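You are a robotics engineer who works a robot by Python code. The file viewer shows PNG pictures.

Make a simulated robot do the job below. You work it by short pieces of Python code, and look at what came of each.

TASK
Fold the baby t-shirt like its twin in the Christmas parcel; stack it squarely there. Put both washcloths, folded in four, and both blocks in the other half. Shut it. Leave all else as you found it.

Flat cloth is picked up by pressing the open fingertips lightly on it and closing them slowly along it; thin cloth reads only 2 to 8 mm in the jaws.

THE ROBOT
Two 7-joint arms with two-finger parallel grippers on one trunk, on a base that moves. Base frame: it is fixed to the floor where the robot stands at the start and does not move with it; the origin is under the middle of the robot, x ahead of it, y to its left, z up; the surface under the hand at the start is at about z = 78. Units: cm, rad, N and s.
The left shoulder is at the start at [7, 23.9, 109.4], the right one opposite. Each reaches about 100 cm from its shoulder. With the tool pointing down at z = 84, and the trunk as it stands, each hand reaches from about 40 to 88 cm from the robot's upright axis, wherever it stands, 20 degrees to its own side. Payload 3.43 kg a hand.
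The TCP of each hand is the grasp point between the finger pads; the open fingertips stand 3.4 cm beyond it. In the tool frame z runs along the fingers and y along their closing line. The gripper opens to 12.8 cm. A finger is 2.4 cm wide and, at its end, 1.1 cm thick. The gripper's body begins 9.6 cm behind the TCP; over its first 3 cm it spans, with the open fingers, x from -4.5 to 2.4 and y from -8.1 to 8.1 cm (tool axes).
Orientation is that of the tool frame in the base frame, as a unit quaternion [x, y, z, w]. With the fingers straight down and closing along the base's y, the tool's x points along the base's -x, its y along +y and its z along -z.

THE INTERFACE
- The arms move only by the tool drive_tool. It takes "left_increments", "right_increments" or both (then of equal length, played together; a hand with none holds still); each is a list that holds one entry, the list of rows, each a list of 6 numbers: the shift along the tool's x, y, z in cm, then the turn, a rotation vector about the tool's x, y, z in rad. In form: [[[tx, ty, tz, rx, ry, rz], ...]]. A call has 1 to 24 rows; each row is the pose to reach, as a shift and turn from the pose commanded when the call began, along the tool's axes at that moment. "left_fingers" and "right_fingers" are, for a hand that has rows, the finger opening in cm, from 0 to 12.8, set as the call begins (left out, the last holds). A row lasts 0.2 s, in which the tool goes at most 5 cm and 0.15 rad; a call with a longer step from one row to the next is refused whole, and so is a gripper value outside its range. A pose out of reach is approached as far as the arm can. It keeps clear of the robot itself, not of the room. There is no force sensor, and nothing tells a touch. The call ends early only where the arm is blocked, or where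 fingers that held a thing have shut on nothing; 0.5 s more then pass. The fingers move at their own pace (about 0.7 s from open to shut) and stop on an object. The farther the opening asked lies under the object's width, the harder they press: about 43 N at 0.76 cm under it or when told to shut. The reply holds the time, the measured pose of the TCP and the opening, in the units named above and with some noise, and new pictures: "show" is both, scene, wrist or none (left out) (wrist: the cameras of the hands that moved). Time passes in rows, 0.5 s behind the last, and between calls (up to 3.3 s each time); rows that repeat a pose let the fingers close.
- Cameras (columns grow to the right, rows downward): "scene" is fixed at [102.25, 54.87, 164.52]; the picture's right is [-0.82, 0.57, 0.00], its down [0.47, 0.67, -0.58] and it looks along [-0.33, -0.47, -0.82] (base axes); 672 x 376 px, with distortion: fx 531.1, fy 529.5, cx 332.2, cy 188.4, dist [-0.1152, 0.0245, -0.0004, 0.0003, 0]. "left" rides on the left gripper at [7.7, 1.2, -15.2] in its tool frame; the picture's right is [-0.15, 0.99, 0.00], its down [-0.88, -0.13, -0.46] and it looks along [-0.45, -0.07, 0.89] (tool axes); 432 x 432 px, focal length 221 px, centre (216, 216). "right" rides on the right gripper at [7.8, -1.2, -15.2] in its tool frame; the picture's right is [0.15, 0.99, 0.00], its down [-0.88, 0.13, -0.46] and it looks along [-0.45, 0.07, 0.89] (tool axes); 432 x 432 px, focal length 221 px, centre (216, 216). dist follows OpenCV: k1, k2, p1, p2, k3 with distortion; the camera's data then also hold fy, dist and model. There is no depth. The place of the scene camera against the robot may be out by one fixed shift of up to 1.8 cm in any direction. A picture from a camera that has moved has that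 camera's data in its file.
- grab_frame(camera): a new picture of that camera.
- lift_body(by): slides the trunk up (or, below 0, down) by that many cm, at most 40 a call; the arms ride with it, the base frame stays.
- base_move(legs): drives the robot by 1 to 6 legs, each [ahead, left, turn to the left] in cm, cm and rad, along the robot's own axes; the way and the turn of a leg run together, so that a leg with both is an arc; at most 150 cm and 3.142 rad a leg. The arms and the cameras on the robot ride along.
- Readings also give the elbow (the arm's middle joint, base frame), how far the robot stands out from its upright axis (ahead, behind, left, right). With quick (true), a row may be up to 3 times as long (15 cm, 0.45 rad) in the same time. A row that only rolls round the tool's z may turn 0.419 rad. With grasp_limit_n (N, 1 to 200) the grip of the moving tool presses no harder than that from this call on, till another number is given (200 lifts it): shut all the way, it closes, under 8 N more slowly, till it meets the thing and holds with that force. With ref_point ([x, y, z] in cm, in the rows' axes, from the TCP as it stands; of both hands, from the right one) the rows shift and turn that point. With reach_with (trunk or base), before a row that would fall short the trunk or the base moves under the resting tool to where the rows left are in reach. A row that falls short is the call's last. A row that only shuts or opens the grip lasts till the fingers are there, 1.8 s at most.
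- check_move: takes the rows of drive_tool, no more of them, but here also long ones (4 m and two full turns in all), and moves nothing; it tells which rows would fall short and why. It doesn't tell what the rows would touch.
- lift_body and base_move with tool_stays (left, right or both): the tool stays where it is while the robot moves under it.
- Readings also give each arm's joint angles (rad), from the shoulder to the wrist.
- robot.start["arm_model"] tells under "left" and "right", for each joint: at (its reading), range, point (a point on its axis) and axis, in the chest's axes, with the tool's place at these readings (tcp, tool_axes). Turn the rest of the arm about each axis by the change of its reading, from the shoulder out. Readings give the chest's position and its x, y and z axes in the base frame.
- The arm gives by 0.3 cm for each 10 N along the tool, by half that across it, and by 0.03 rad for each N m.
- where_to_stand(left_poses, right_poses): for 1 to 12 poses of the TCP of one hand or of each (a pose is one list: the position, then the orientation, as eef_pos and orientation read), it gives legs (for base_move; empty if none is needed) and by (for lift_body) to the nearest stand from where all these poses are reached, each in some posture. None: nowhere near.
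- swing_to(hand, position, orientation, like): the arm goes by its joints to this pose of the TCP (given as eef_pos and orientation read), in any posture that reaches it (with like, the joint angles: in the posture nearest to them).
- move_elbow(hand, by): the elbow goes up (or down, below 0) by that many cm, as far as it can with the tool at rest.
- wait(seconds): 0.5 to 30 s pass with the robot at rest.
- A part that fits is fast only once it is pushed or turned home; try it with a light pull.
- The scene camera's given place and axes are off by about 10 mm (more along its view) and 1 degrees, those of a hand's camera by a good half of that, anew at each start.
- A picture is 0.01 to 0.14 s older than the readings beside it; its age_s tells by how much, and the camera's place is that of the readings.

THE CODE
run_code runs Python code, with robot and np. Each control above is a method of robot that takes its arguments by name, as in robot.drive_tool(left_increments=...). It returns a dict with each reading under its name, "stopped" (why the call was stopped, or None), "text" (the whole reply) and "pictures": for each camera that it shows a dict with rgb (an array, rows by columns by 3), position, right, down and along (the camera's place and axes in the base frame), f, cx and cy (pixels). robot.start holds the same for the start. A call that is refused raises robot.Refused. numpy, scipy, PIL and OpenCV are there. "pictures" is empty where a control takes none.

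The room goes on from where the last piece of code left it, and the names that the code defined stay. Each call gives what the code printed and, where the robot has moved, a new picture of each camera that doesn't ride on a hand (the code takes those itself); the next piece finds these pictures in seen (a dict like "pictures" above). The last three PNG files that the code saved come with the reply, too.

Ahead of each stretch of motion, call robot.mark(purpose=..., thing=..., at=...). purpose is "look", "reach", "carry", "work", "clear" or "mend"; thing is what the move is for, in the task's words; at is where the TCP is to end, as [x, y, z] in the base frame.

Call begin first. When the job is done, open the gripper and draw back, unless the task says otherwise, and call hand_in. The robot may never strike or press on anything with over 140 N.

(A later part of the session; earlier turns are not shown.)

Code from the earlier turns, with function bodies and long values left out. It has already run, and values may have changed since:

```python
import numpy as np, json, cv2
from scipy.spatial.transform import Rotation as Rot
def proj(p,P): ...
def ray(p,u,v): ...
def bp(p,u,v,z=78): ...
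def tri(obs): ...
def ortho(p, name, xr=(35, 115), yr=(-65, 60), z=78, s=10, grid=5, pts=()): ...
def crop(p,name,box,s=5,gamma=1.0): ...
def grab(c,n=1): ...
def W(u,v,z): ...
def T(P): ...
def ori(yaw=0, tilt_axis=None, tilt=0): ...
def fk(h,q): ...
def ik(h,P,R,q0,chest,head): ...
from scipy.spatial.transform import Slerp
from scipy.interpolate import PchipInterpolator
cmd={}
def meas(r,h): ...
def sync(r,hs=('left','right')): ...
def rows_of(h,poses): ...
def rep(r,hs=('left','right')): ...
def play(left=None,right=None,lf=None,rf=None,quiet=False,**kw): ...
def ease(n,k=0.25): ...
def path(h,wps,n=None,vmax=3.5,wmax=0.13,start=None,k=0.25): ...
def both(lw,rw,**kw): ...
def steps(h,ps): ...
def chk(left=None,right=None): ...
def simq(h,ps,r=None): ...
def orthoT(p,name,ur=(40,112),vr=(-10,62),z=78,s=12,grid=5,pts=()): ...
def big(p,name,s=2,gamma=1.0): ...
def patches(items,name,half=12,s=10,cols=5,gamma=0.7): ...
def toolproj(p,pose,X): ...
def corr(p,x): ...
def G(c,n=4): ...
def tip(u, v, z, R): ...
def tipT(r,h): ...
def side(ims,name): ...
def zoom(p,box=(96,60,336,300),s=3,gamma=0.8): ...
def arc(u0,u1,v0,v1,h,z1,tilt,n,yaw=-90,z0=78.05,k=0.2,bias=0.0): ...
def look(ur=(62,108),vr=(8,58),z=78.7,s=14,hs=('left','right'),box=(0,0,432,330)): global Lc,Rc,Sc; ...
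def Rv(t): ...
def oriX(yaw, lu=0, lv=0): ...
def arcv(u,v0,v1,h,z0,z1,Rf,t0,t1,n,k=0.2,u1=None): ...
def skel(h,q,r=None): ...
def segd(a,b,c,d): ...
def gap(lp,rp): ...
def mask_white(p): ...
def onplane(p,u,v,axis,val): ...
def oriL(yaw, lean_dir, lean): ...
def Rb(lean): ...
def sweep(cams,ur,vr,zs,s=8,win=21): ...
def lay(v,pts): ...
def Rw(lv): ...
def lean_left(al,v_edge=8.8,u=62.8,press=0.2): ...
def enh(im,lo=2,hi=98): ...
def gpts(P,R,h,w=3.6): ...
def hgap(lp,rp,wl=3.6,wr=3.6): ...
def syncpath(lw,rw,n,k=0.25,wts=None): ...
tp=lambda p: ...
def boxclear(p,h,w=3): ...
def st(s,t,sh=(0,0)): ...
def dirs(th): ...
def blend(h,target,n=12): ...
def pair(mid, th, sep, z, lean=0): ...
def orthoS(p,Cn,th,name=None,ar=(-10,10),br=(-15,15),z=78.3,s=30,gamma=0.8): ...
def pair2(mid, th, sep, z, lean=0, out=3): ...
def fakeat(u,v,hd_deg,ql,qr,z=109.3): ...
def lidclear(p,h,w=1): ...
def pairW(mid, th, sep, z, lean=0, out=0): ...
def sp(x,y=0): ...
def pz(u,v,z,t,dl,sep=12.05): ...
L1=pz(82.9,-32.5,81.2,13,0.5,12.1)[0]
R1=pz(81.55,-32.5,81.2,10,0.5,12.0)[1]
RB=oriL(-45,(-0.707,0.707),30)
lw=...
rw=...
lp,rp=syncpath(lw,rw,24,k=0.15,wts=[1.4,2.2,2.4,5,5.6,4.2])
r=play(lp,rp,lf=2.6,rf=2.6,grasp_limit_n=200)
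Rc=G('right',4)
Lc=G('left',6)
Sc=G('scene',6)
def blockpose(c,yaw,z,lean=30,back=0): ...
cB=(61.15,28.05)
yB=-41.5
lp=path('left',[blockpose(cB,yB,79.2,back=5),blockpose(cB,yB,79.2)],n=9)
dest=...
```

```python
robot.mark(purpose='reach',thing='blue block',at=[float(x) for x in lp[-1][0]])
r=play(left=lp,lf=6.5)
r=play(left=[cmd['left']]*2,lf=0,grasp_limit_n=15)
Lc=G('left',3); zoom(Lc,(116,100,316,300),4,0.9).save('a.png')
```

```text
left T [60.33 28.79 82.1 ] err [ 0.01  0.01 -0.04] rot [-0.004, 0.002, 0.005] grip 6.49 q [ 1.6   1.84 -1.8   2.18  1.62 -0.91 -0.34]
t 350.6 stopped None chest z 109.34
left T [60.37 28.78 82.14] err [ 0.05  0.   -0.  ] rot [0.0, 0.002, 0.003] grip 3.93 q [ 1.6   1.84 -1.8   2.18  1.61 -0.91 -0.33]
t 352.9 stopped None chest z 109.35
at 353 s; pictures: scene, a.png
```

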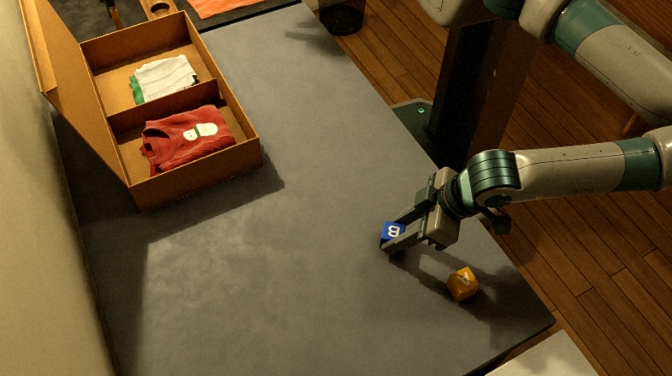

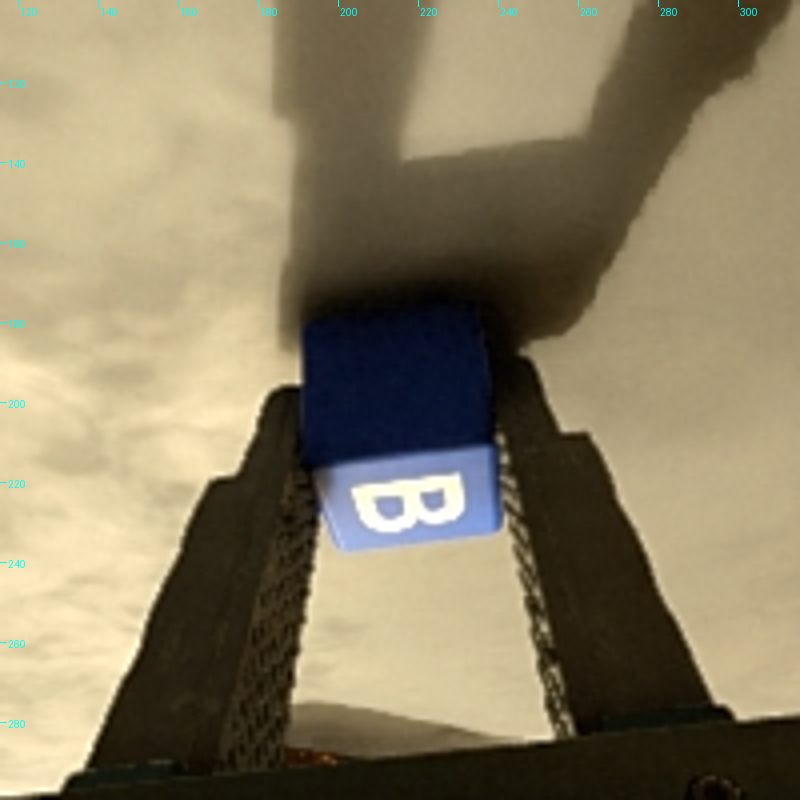

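```python
dest=[blockpose((61.8,27),-41,83.5),blockpose((67,16),-32,91.5),blockpose((77,-4),-18,94),blockpose((89,-24),-5,93.5),blockpose((95.8,-33),0,89.5),blockpose((97.3,-34.3),0,85)]
lp=path('left',dest,n=24,vmax=4,wmax=0.5,k=0.17)
chk(lp); print(np.min([lidclear(p,'left',4) for p in lp[14:]],0), min(boxclear(p,'left',4) for p in lp[:18]), hgap(lp[14::2],[cmd['right']]*5).min())
robot.mark(purpose='carry',thing='blue block',at=[float(x) for x in blockpose((97.4,-34.3),0,79.4)[0]])
r=play(left=lp)
Lc=G('left',4);Sc=G('scene',4); zoom(Lc,(66,60,366,300),3,1.0).save('a.png'); zoom(Sc,(70,10,210,130),6,0.9).save('b.png')
```

```text
left (24, np.float64(4.5133667995695435), 0.04450634663912374)
every row is in reach
[ 2.5  2.8 13.6  8.5] 5.9 8.3
left T [ 96.42 -34.19  87.93] err [ 0.22  0.11 -0.01] rot [0.001, 0.001, 0.002] grip 3.93 q [ 1.58 -0.09 -1.63  0.88  1.14 -1.29  1.15]
t 359.0 stopped None chest z 109.45
at 359 s; pictures: scene, a.png, b.png
```

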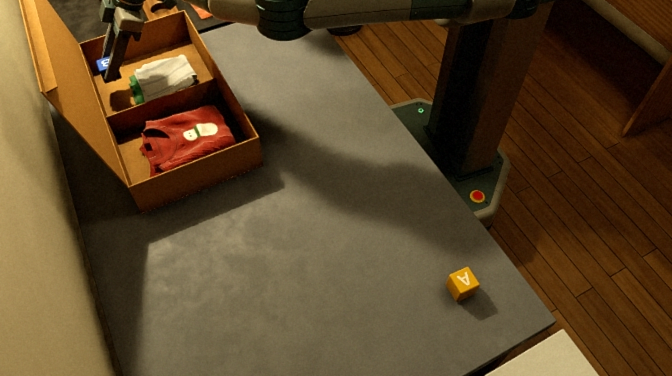

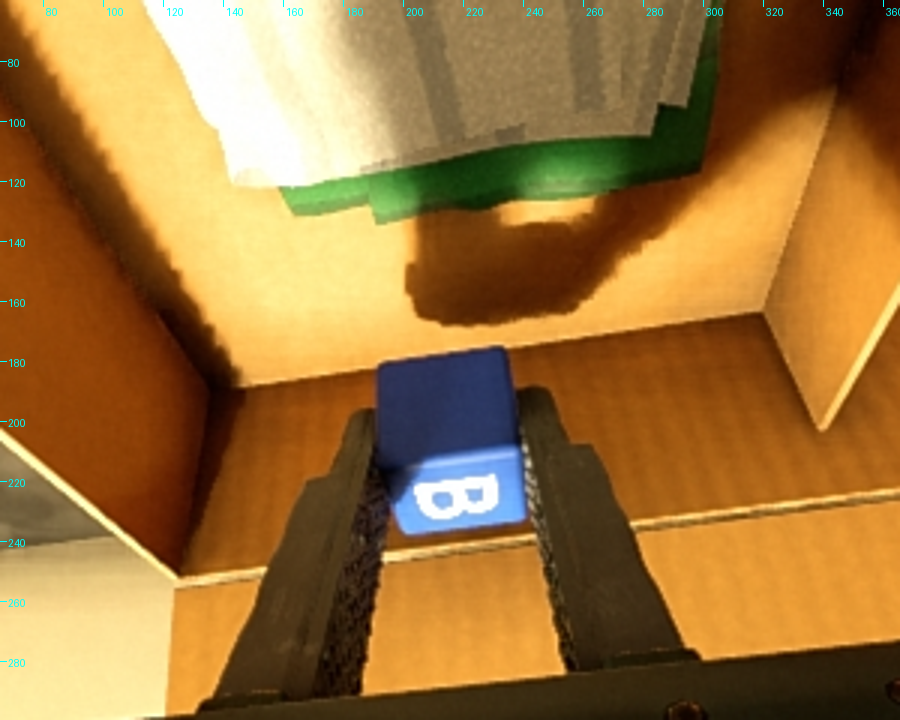

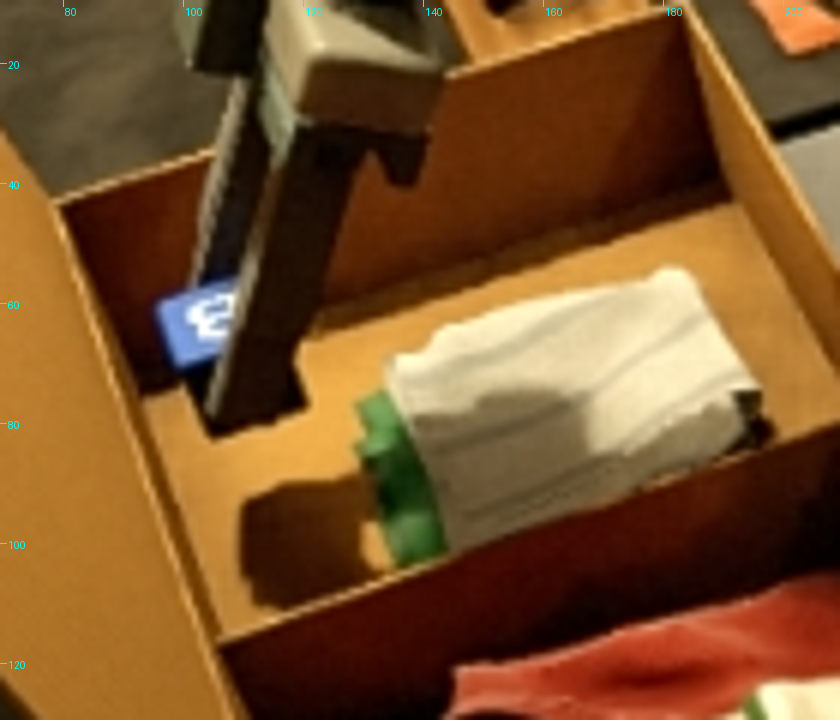

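```python
print(T(bp(Lc,320,163.5,78.25)),T(bp(Lc,191,134,79)),T(bp(Lc,299,116,79.2)))
lp=path('left',[blockpose((97.3,-34.3),0,79.4)],n=7)
r=play(left=lp)
Lc=G('left',4); zoom(Lc,(116,100,316,300),4,0.9).save('a.png')
```

```text
[101.88 -21.42  78.25] [ 94.52 -35.76  79.  ] [ 94.23 -25.63  79.2 ]
left T [ 96.38 -34.13  82.53] err [0.18 0.17 0.19] rot [0.001, 0.001, 0.002] grip 3.93 q [ 1.52 -0.1  -1.68  0.86  1.12 -1.23  1.18]
t 360.8 stopped None chest z 109.08
at 361 s; pictures: scene, a.png
```

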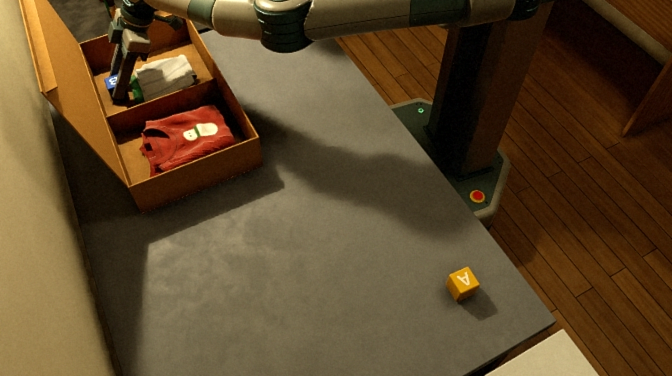

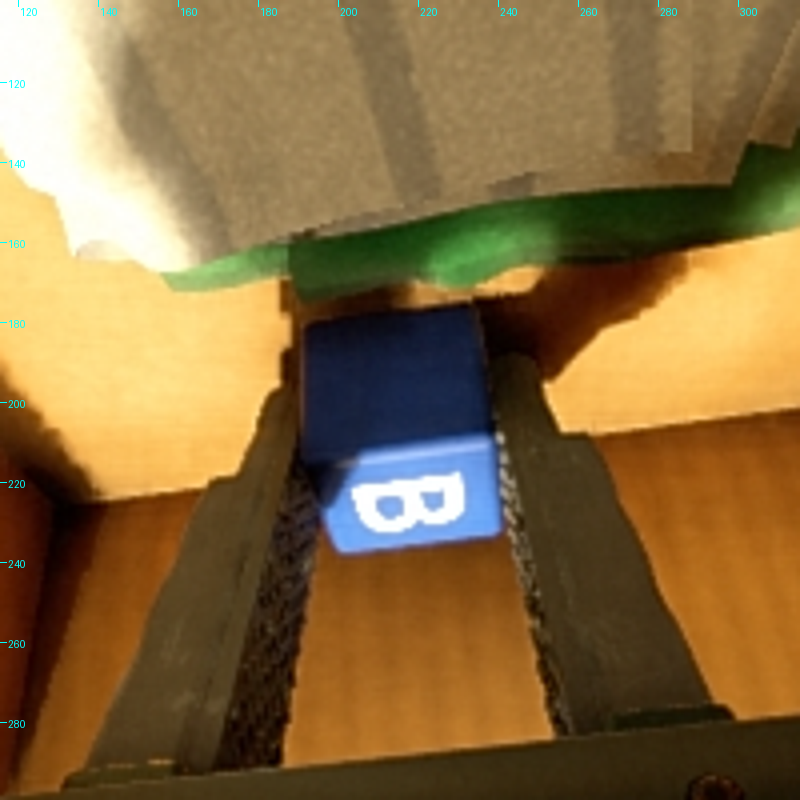

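```python
cA=(55.15,41.85); yA=-3
way=[blockpose((97.3,-34.3),0,79.8),blockpose((96.3,-34.2),0,85.5),blockpose((92,-28),0,91.5),blockpose((78,-3),-1,94),blockpose((63,24),-2,92.5),blockpose(cA,yA,79.2,back=7.5)]
def tpath(h,wps,wts,n,k=0.2):
    w=[cmd[h]]+list(wps); s=np.r_[0,np.cumsum(wts)]; ss=np.clip(ease(n,k)*s[-1],0,s[-1])
    return list(zip(PchipInterpolator(s,np.array([x[0] for x in w]))(ss),Slerp(s,Rot.from_matrix(np.array([x[1] for x in w])))(ss).as_matrix()))
lp=tpath('left',way,[4,7,10,28.7,31,22.5],24,k=0.1)
print(steps('left',lp))
lp1=tpath('left',way[:3],[3,6,9],7,k=0.3)
print(steps('left',lp1), np.round(simq('left',lp)[-1],2))
```

```text
(24, np.float64(5.149044882263573), 0.0037061312511484745)
(7, np.float64(3.843265702131696), 2.3619512749919444e-16) [ 1.82  2.21 -1.66  2.23  1.48 -1.23  0.07  0.  ]
at 361 s; pictures: none, as the robot has not moved
```

```python
way=[blockpose((97.3,-34.3),0,79.8),blockpose((96.3,-34.2),0,85.5),blockpose((92,-28),0,91.5),blockpose((78,-3),-1,94),blockpose((64,22),-2,92.5),blockpose((54.5,36.5),yA,88)]
lp=tpath('left',way,[6,7.5,10,28.7,28.7,18],24,k=0.12)
chk(lp); print([np.round(tp(p),1).tolist() for p in lp[:8]], hgap(lp[:10],[cmd['right']]*10).min())
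robot.mark(purpose='reach',thing='orange block',at=[float(x) for x in blockpose(cA,yA,79.2)[0]])
r=play(left=lp,lf=6.0); sync(r,('left',))
Lc=G('left',5);Sc=G('scene',4); zoom(Sc,(70,10,210,130),6,0.9).save('b.png')
orthoT(Lc,'c.png',ur=(46,66),vr=(32,52),z=82,s=36)
```

```text
left (24, np.float64(5.140279264751861), 0.004540537221755023)
every row is in reach
[[97.9, -34.3, 79.4], [97.9, -34.3, 79.5], [97.9, -34.3, 80.2], [97.2, -34.2, 84.3], [95.9, -33.2, 87.8], [93.6, -29.7, 90.8], [91.4, -26.1, 91.9], [89.2, -22.4, 92.6]] 8.2
Traceback (most recent call last):
  File "code152", line 5, in <module>
    r=play(left=lp,lf=6.0); sync(r,('left',))
  File "code8", line 23, in play
    r=robot.drive_tool(**a); last['r']=r
Refused: row 6 steps farther than a row can; nothing moved
at 361 s; pictures: scene
```

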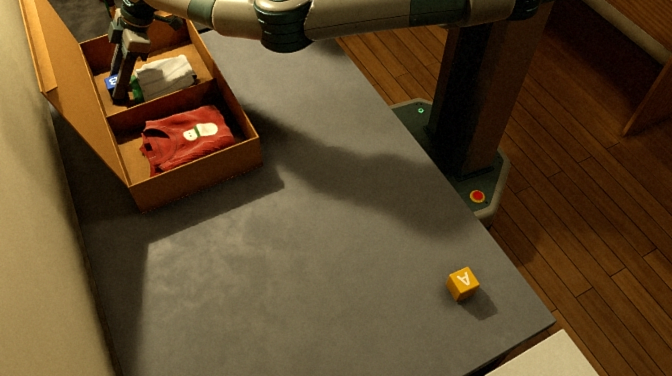

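```python
lp=tpath('left',way,[5,8.5,11.5,28,28,17.5],24,k=0.11)
print(steps('left',lp)); assert steps('left',lp)[1]<4.97
robot.mark(purpose='reach',thing='orange block',at=[float(x) for x in blockpose(cA,yA,79.2)[0]])
r=play(left=lp,lf=6.0); sync(r,('left',))
Lc=G('left',5);Sc=G('scene',4); zoom(Sc,(70,10,210,130),6,0.9).save('b.png')
orthoT(Lc,'c.png',ur=(46,66),vr=(32,52),z=82,s=36)
```

```text
(24, np.float64(5.103923522238518), 0.0045991153376522655)
Traceback (most recent call last):
  File "code153", line 2, in <module>
    print(steps('left',lp)); assert steps('left',lp)[1]<4.97
                                    ^^^^^^^^^^^^^^^^^^^^^^^^
AssertionError
at 361 s; pictures: none, as the robot has not moved
```

```python
def apath(h,wps,n,k=0.15,hold=0):
    w=[cmd[h]]+list(wps); P=np.array([x[0] for x in w]); s=np.r_[0,np.cumsum(np.maximum(np.linalg.norm(np.diff(P,axis=0),axis=1),1e-3))]
    f=PchipInterpolator(s,P); sl=Slerp(s,Rot.from_matrix(np.array([x[1] for x in w])))
    g=np.linspace(0,s[-1],800); L=np.r_[0,np.cumsum(np.linalg.norm(np.diff(f(g),axis=0),axis=1))]
    ss=np.interp(np.clip(ease(n-hold,k),0,1)*L[-1],L,g)
    return [cmd[h]]*hold+list(zip(f(ss),sl(ss).as_matrix()))
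way[-1]=blockpose((55,35),yA,88.3)
lp=apath('left',way,24,k=0.12,hold=1)
print(steps('left',lp),[np.round(tp(p),1).tolist() for p in lp[:6]]); assert steps('left',lp)[1]<4.97
robot.mark(purpose='reach',thing='orange block',at=[float(x) for x in blockpose(cA,yA,79.2)[0]])
r=play(left=lp,lf=6.0); sync(r,('left',))
Lc=G('left',5);Sc=G('scene',4); zoom(Sc,(70,10,210,130),6,0.9).save('b.png')
orthoT(Lc,'c.png',ur=(46,66),vr=(32,52),z=82,s=36)
```

```text
(24, np.float64(4.45692641937567), 0.004808115753325705) [[97.9, -34.3, 79.4], [97.9, -34.3, 80.2], [97.6, -34.3, 82.6], [96.6, -34.0, 86.4], [94.8, -31.5, 89.6], [92.7, -28.1, 91.5]]
left T [53.93 35.06 91.23] err [ 0.03  0.01 -0.01] rot [0.001, -0.002, 0.003] grip 6.03 q [ 1.82  2.08 -1.62  2.4   1.42 -1.29  0.38]
t 367.3 stopped None chest z 109.37
at 367 s; pictures: scene, b.png, c.png
```

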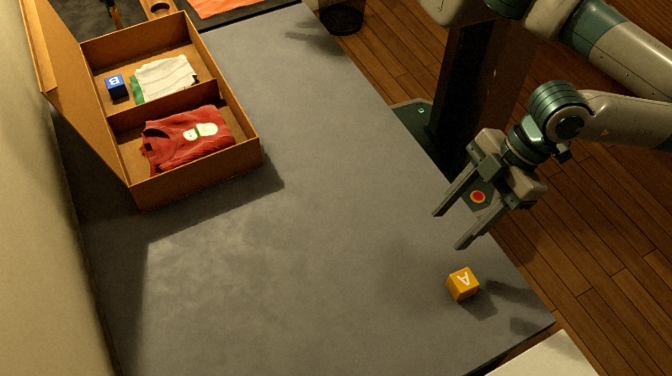

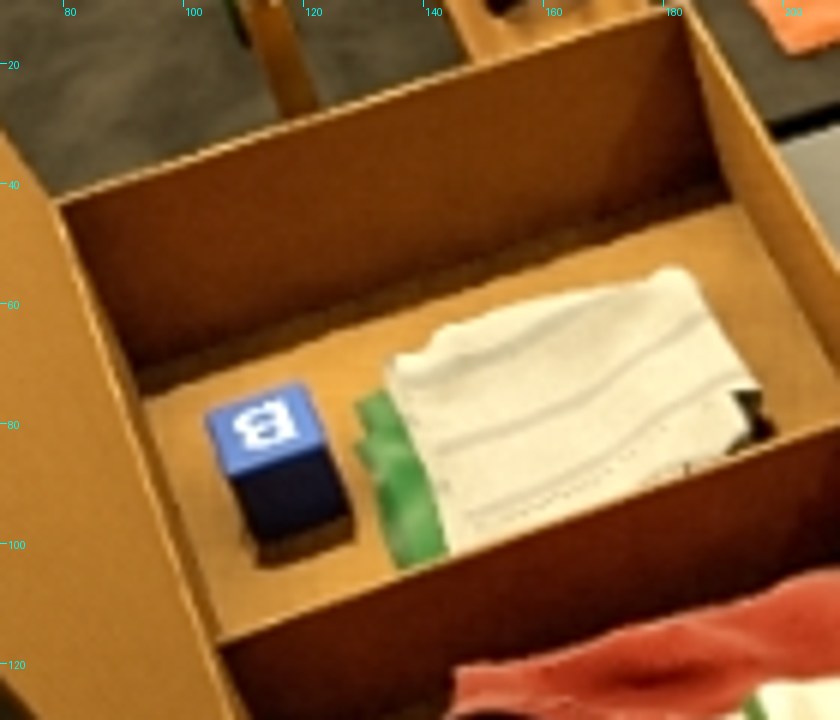

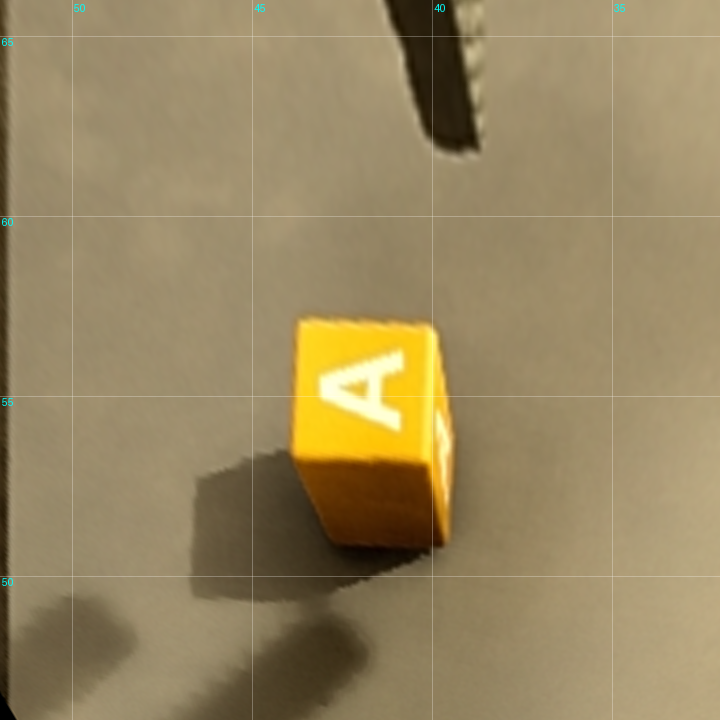

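```python
cA=(55.15,41.9); yA=-2.5
lp=apath('left',[blockpose((54.2,40.6),yA,85.8),blockpose(cA,yA,79.2,back=4),blockpose(cA,yA,79.2)],11,k=0.25)
robot.mark(purpose='reach',thing='orange block',at=[float(x) for x in lp[-1][0]])
r=play(left=lp,lf=6.5,quiet=True)
r=play(left=[cmd['left']]*2,lf=0,grasp_limit_n=15)
assert 3.6<r['left_grip_width']<4.2
dest=[blockpose((55.8,41),yA,83.5),blockpose((62,28),-2,91.5),blockpose((76,3),-1,94),blockpose((89,-18),0,93.5),blockpose((95.8,-26.2),0,89.8),blockpose((97.3,-27.3),0,86)]
lp=apath('left',dest,24,k=0.15)
chk(lp); print(np.min([lidclear(p,'left',4) for p in lp[17:]],0), min(boxclear(p,'left',4) for p in lp[:18]))
robot.mark(purpose='carry',thing='orange block',at=[float(x) for x in blockpose((97.3,-27.3),0,79.5)[0]])
r=play(left=lp)
Lc=G('left',4);Sc=G('scene',4); zoom(Lc,(66,60,366,300),3,1.0).save('a.png'); zoom(Sc,(70,10,210,130),6,0.9).save('b.png')
```

```text
left T [54.06 41.98 82.14] err [ 0.01  0.03 -0.  ] rot [-0.004, 0.006, 0.001] grip 3.93 q [ 1.83  2.14 -1.88  2.19  1.33 -1.06  0.15]
t 372.3 stopped None chest z 109.33
left (24, np.float64(4.444472756772712), 0.0031715920575713335)
every row is in reach
[ 2.5  2.6 13.5  9.5] 6.0
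left T [ 96.15 -27.25  88.84] err [-0.05  0.05 -0.1 ] rot [0.001, 0.003, -0.004] grip 3.93 q [ 1.64  0.1  -1.69  1.13  1.19 -1.29  1.22]
t 378.4 stopped None chest z 109.18
at 378 s; pictures: scene, a.png, b.png
```

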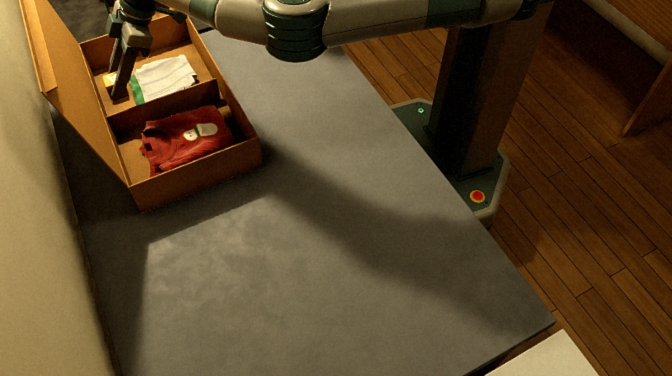

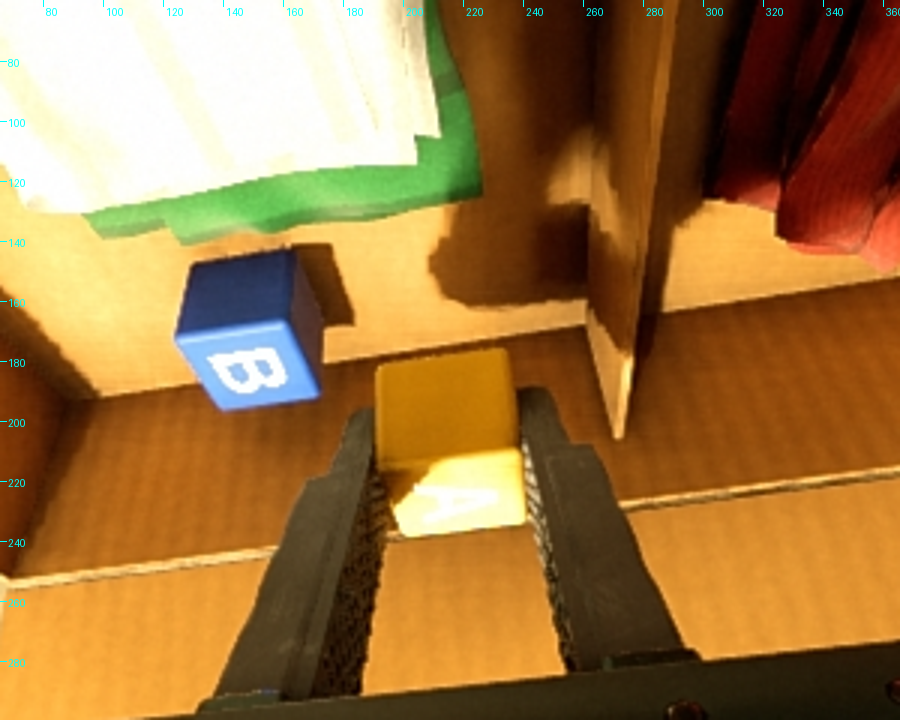

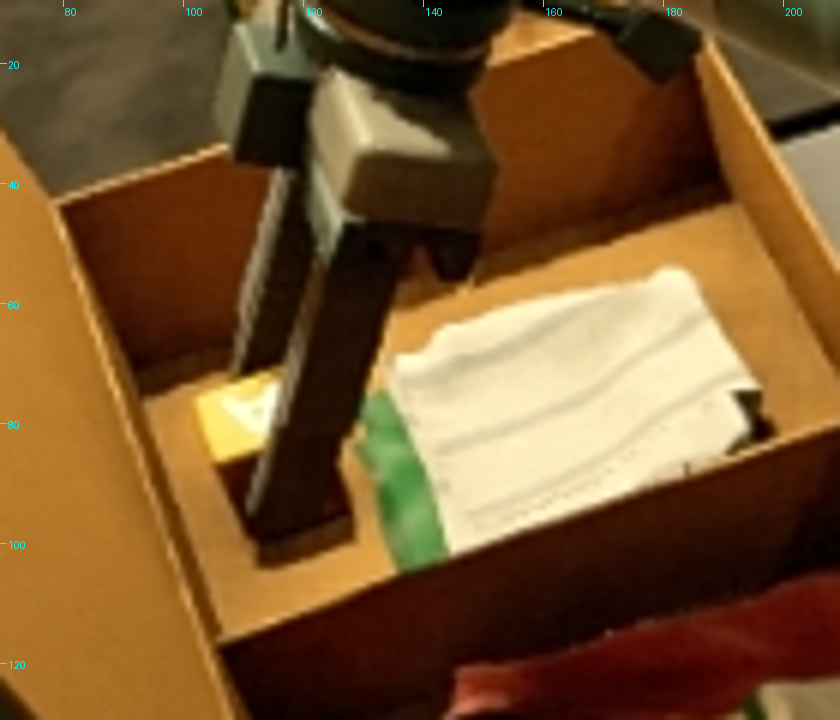

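```python
print('B',T(bp(Lc,161,166,82.4)),T(bp(Lc,172,192,82.4)),'divider',T(bp(Lc,272,205,84)),T(bp(Lc,277,177,84)))
lp=apath('left',[blockpose((97.45,-27.3),0,79.52)],7,k=0.25)
r=play(left=lp)
Lc=G('left',4);Sc=G('scene',8); zoom(Lc,(66,60,366,300),3,1.0).save('a.png'); zoom(Sc,(0,0,160,220),5,0.8).save('b.png')
```

```text
B [ 95.38 -32.02  82.4 ] [ 99.3  -32.13  82.4 ] divider [102.01 -21.29  84.  ] [ 97.41 -21.19  84.  ]
left T [ 96.34 -27.23  82.48] err [-0.01  0.07  0.02] rot [0.001, 0.003, -0.004] grip 3.93 q [ 1.55  0.09 -1.71  1.1   1.11 -1.23  1.24]
t 380.2 stopped None chest z 109.18
at 380 s; pictures: scene, a.png, b.png
```

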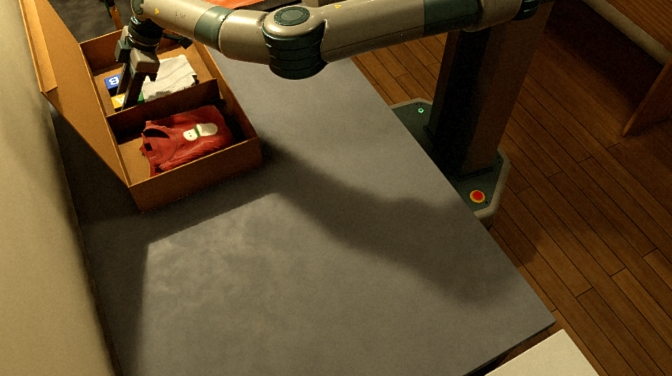

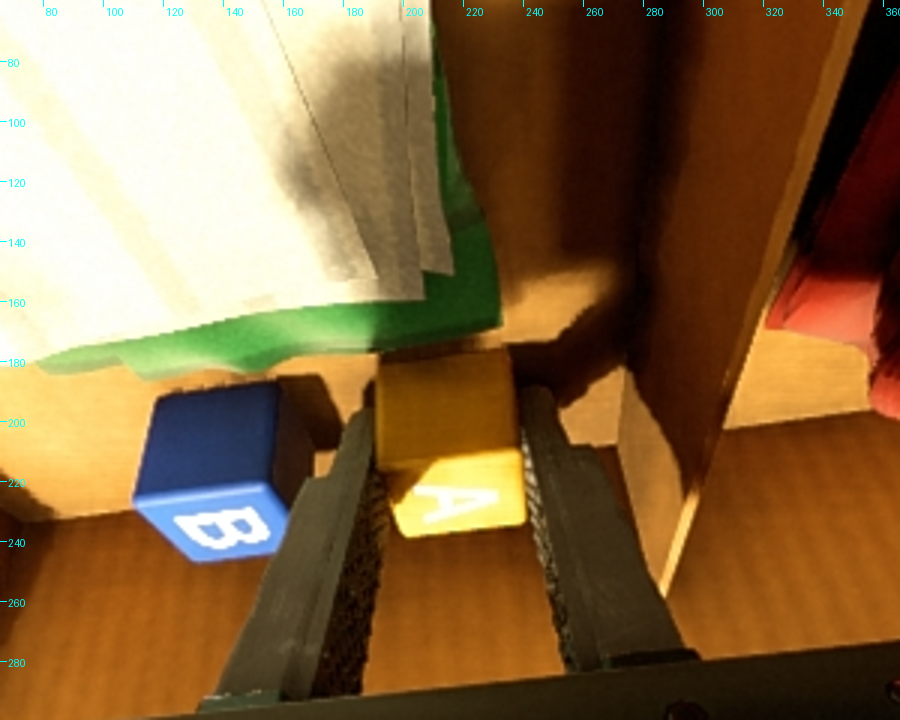

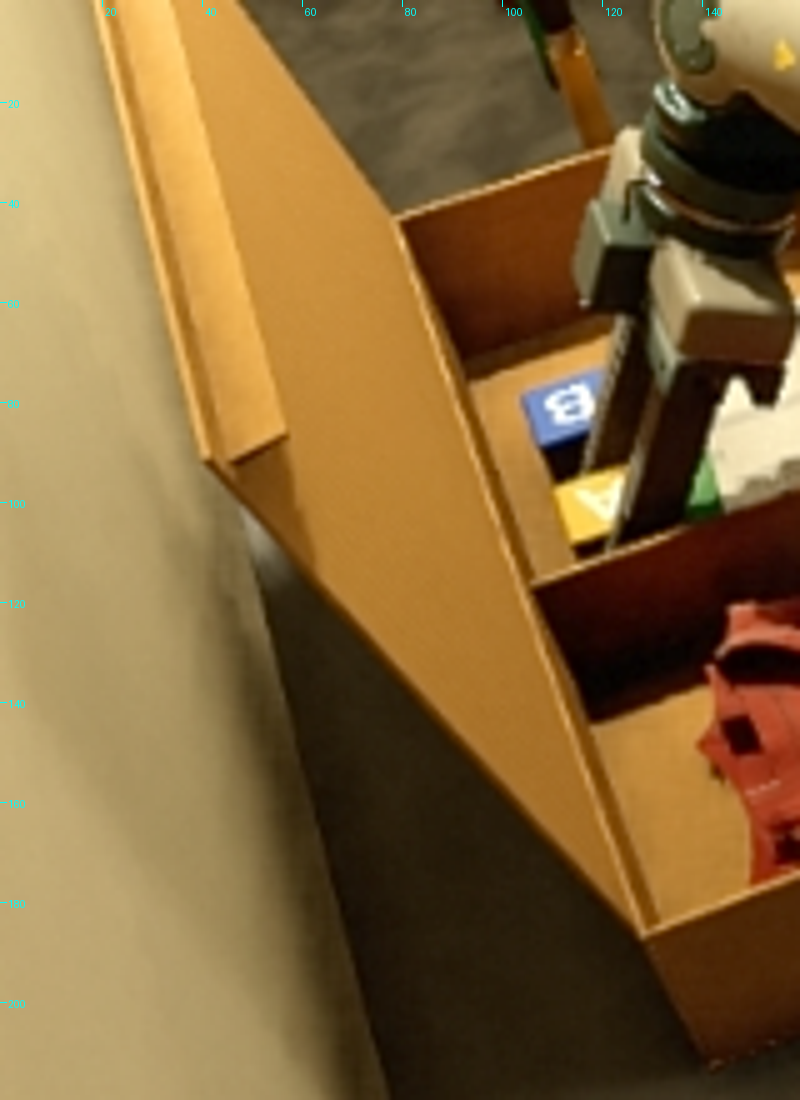

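```python
HG=np.array([101.5,87.0]); LL=26.2
def lidpose(phi,p,v=-14,ey=1.6,dep=2.3,back=0):
    E=HG+LL*np.array([-np.cos(np.radians(phi)),np.sin(np.radians(phi))])
    zt=np.array([np.sin(np.radians(p)),-np.cos(np.radians(p))]); yt=np.array([np.cos(np.radians(p)),np.sin(np.radians(p))])
    c=E-ey*yt+(dep-back)*zt
    return tip(c[0],v,c[1],Rb(p))
way=[blockpose((97.45,-27.3),0,79.9),blockpose((96.6,-27.3),0,85.5),tip(94.5,-25.5,94,oriX(-14,-32,0)),tip(94.5,-19.5,107,oriX(-56,-38,0)),tip(98,-15,115.3,oriX(-84,-42,0)),lidpose(101,42,back=6)]
lp=apath('left',way,22,k=0.2,hold=1)
arcp=[lidpose(101,42)]+[lidpose(f,p_) for f,p_ in ((90,44),(75,48),(60,52),(45,57),(30,63),(20,68),(14,70))]
chk(lp); chk(lp[1::3]+[lp[-1]]+arcp)
print(np.round(simq('left',lp+arcp)[[8,15,21,22,24,26,28,29]],2))
print(np.min([lidclear(p,'left',5.4) for p in lp[4:]],0), hgap(lp[::3]+arcp,[cmd['right']]*16,5.4,2.6), np.round(gap(lp+arcp,[cmd['right']]*30).min(),1))
print([lidclear(p,'left',5.4)[3] for p in arcp[-3:]],[np.round(tp(p),1) for p in arcp[-2:]])
```

```text
left (22, np.float64(2.661480913666868), 0.16624618482630182)
every row is in reach
left (16, np.float64(7.9838476232801545), 0.41563767255246586)
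every row is in reach
[[ 1.76  0.18 -1.66  1.32  1.23 -1.39  1.02  0.  ]
 [ 2.01  0.33 -1.67  1.39  1.34 -1.42 -0.    0.  ]
 [ 2.    0.29 -1.69  1.11  1.36 -1.32 -0.62  0.  ]
 [ 1.92  0.24 -1.7   0.97  1.33 -1.24 -0.69  0.  ]
 [ 2.    0.44 -1.73  1.62  1.16 -1.35 -0.23  0.  ]
 [ 1.95  0.5  -1.78  2.15  0.86 -1.56  0.22  0.  ]
 [ 1.76  0.41 -1.97  2.37  0.43 -1.85  0.52  0.  ]
 [ 1.7   0.38 -2.03  2.38  0.33 -1.9   0.57  0.  ]]
[3.  3.6 3.3 8. ] [15.5 14.  11.1 10.8 14.7 17.  22.8 24.9 26.7 23.1 18.4 15.8 15.6 15.6 15.9 16.9] 25.5
[np.float64(7.2), np.float64(2.8), np.float64(0.3)] [array([ 78.4, -14. ,  93.6]), array([ 77.7, -14. ,  91. ])]
at 380 s; pictures: scene
```

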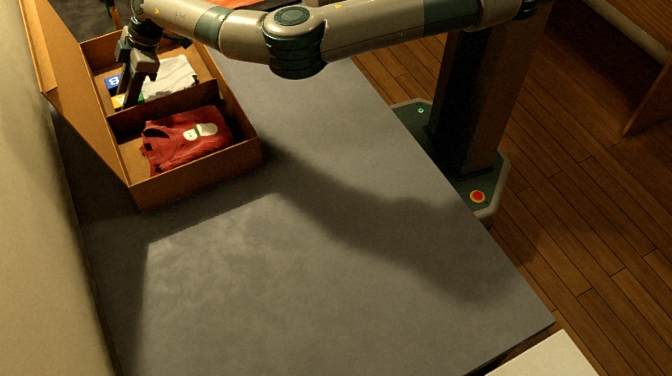

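```python
lp=[cmd['left']]+tpath('left',way,[1.2,2.6,3.6,6.2,4.8,2.0],23,k=0.15)
chk(lp); print(np.min([lidclear(p,'left',5.3) for p in lp[4:]],0),[np.round(tp(p),1).tolist() for p in lp[:8]])
assert steps('left',lp)[2]<0.148
robot.mark(purpose='reach',thing='parcel lid',at=[float(x) for x in lidpose(101,42)[0]])
r=play(left=lp,lf=5.3); sync(r,('left',))
Lc=G('left',5);Sc=G('scene',8);Rc=G('right',4)
side([zoom(Lc,(0,0,432,330),2),zoom(Rc,(0,0,216,330),2)],'a.png'); zoom(Sc,(0,0,280,220),4,0.9).save('b.png')
```

```text
left (24, np.float64(2.7867457758830745), 0.12456871287601123)
every row is in reach
[2.5 3.6 3.2 6.1] [[98.0, -27.3, 79.5], [98.0, -27.3, 79.5], [98.0, -27.3, 79.6], [98.0, -27.3, 80.0], [97.8, -27.3, 81.8], [97.4, -27.3, 84.6], [96.8, -27.2, 87.0], [95.8, -26.8, 89.5]]
left T [100.61 -13.95 116.8 ] err [ 0.05  0.05 -0.12] rot [-0.0, 0.001, 0.001] grip 5.33 q [ 2.01  0.3  -1.68  1.13  1.35 -1.33 -0.61]
t 385.7 stopped None chest z 109.38
at 386 s; pictures: scene, a.png, b.png
```

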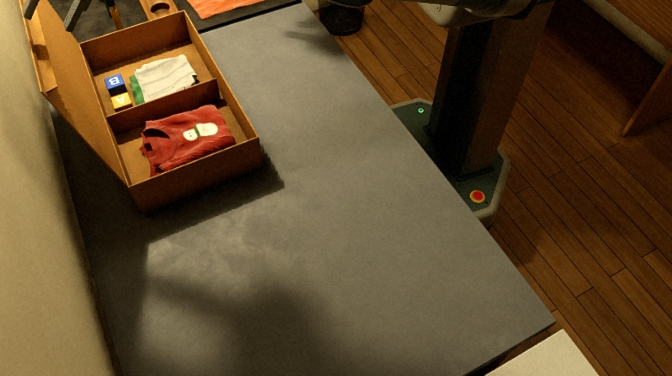

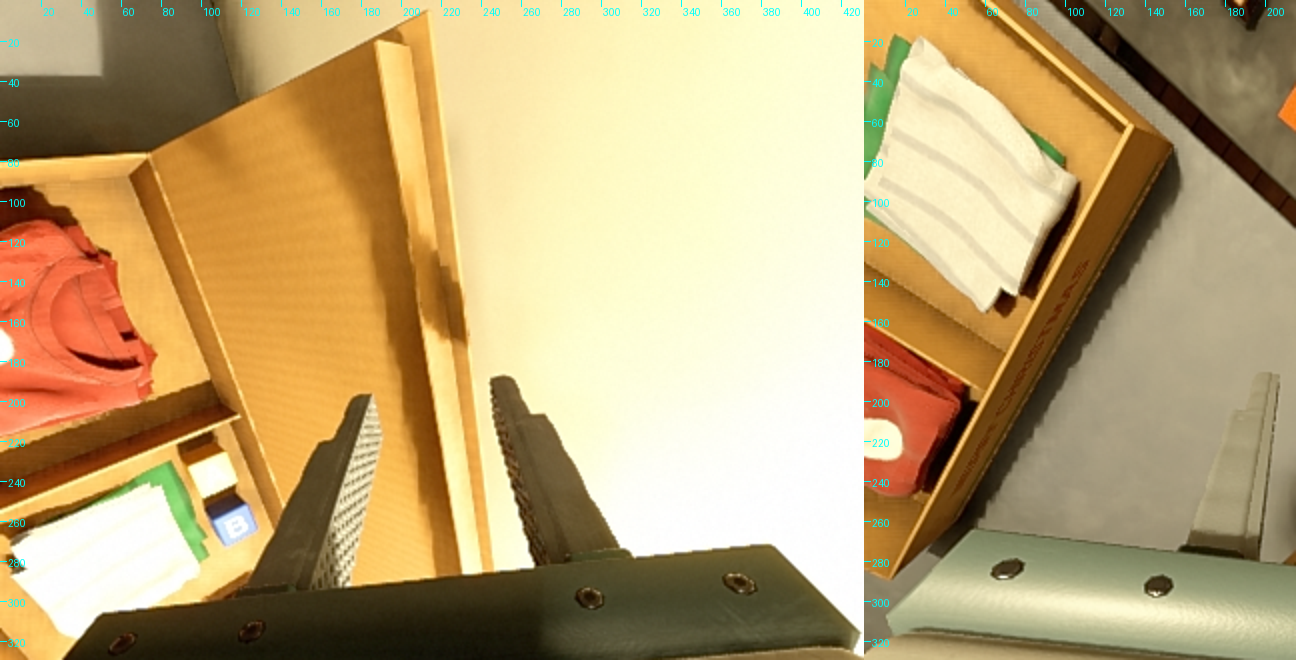

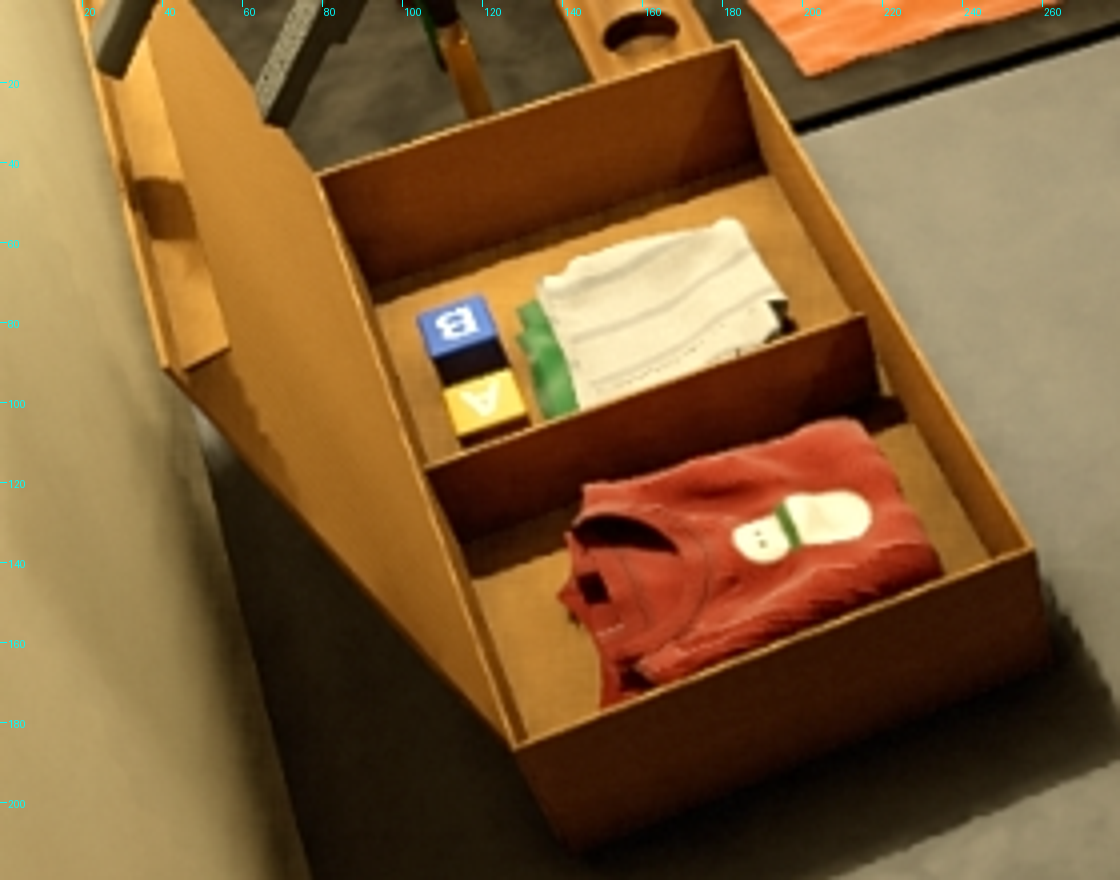

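```python
for nm,p,q in (('edge',(213,5),(40.3,91.2)),('flap',(187.5,20),(56.8,86)),('hinge',(74,76),(128,186))):
    X,e=tri([(Lc,*p),(Sc,*q)]); print(nm,T(X),e)
for ph in (101,):
    E=HG+LL*np.array([-np.cos(np.radians(ph)),np.sin(np.radians(ph))]); print(E,[np.round(proj(Lc,W(E[0],v,E[1])),1) for v in (1,-14,-22)],[np.round(proj(Sc,W(E[0],v,E[1])),1) for v in (1,-14)])
zoom(Lc,(170,150,290,290),7,1.6).save('a.png')
```

```text
edge [106.25   0.97 113.22] [array([-0.2, -0.1]), array([-0.1, -0.1])]
flap [104.06   0.14 112.55] [array([-0.9, -0.3]), array([-0.5, -0.2])]
hinge [101.33   0.96  87.25] [array([-0.9, -0.1]), array([-0.6,  0.1])]
[106.5  112.72] [array([211. ,   7.5]), array([232.3, 188.3]), array([239.5, 248.5])] [array([39.9, 94.4]), array([26.8, 35.4])]
at 386 s; pictures: a.png
```

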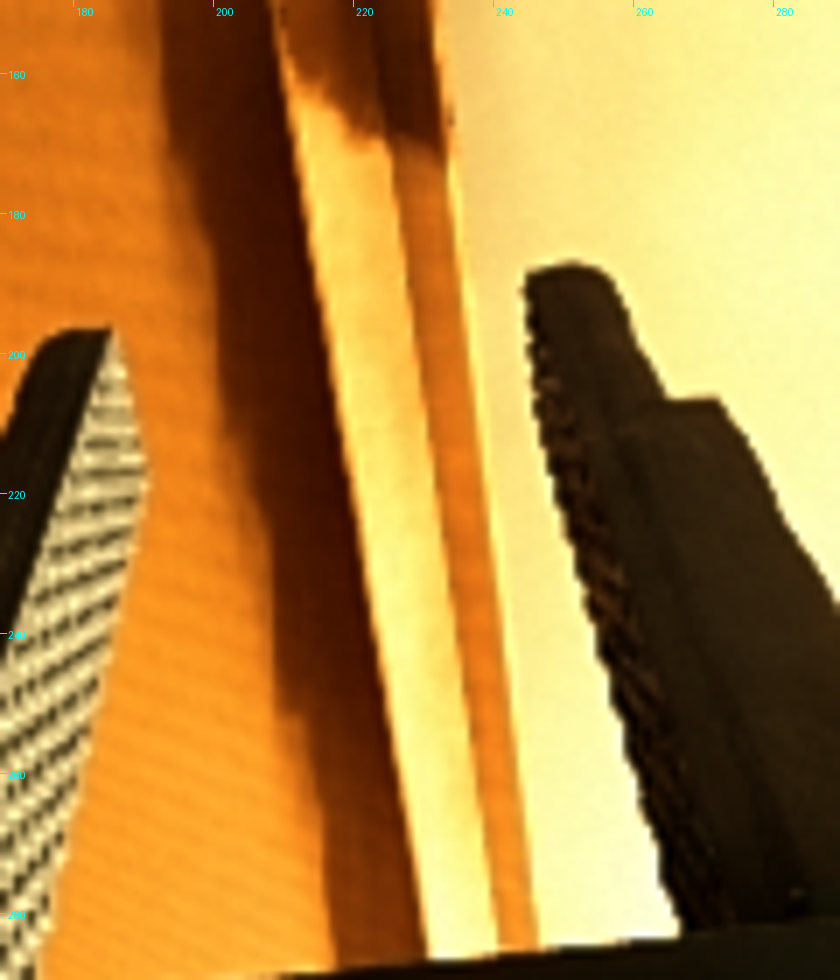

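```python
HG=np.array([101.4,87.15]); LL=26.3
way=[lidpose(100.8,42,back=2.5),lidpose(100.5,42),lidpose(94,43),lidpose(85,45),lidpose(72,48.5)]
lp=tpath('left',way,[2.2,2.2,2.2,2.4,3.2],15,k=0.2)
chk(lp)
robot.mark(purpose='work',thing='parcel lid',at=[float(x) for x in lidpose(17.5,68)[0]])
r=play(left=lp)
Lc=G('left',3);Sc=G('scene',4)
zoom(Lc,(0,0,432,330),2,1.3).save('a.png'); zoom(Sc,(0,0,280,220),4,0.9).save('b.png')
```

```text
left (15, np.float64(1.8651273706792648), 0.019407697671916403)
every row is in reach
left T [ 91.32 -13.96 111.74] err [-0.07  0.04  0.05] rot [0.002, 0.003, -0.001] grip 5.33 q [ 2.04  0.46 -1.76  1.69  1.16 -1.35 -0.17]
t 389.3 stopped None chest z 109.35
at 389 s; pictures: scene, a.png, b.png
```

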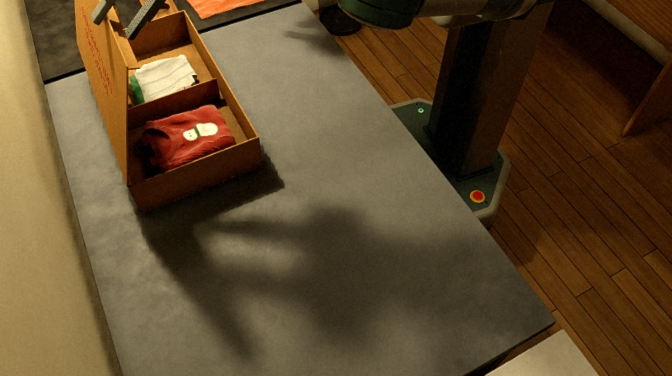

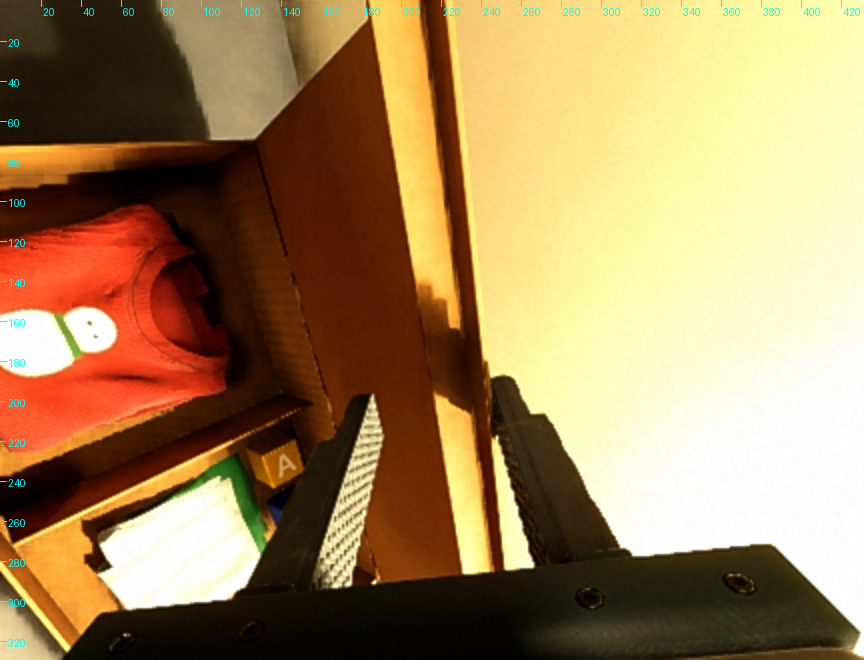

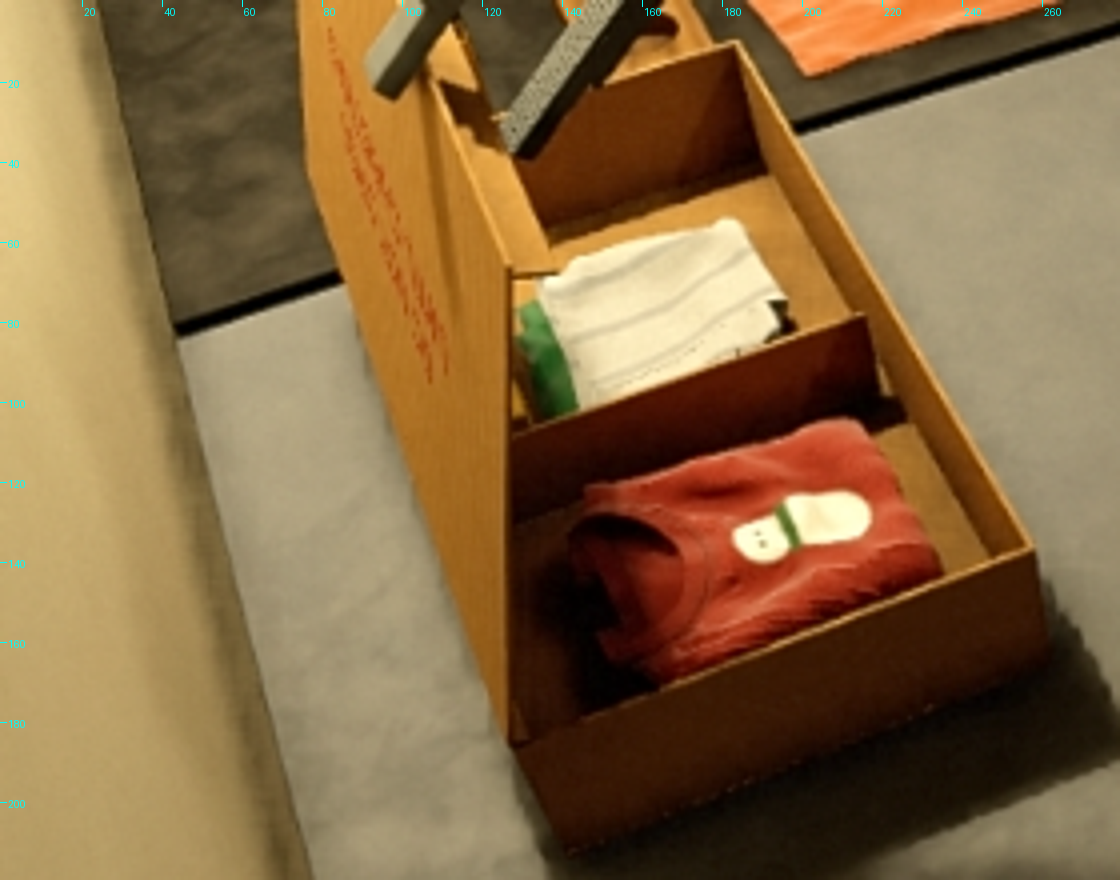

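```python
way=[lidpose(60,52),lidpose(45,56.5),lidpose(32,61),lidpose(19,65)]
lp=tpath('left',way,[12,15,13,13],15,k=0.25)
chk(lp); print(lidclear(lp[-1],'left',5.3))
r=play(left=lp)
Lc=G('left',3);Sc=G('scene',4);Rc=G('right',3)
side([zoom(Lc,(0,0,432,330),2,1.0),zoom(Rc,(0,0,216,330),2)],'a.png'); zoom(Sc,(40,0,320,220),4,0.9).save('b.png')
```

```text
left (15, np.float64(2.202863012241318), 0.02846229241713827)
every row is in reach
[23.9 23.3 28.7  2.5]
left T [ 74.81 -13.97  94.81] err [-0.05  0.03  0.08] rot [-0.001, 0.008, 0.001] grip 5.33 q [ 1.82  0.39 -1.99  2.39  0.53 -1.81  0.58]
t 393.0 stopped None chest z 109.35
at 393 s; pictures: scene, a.png, b.png
```

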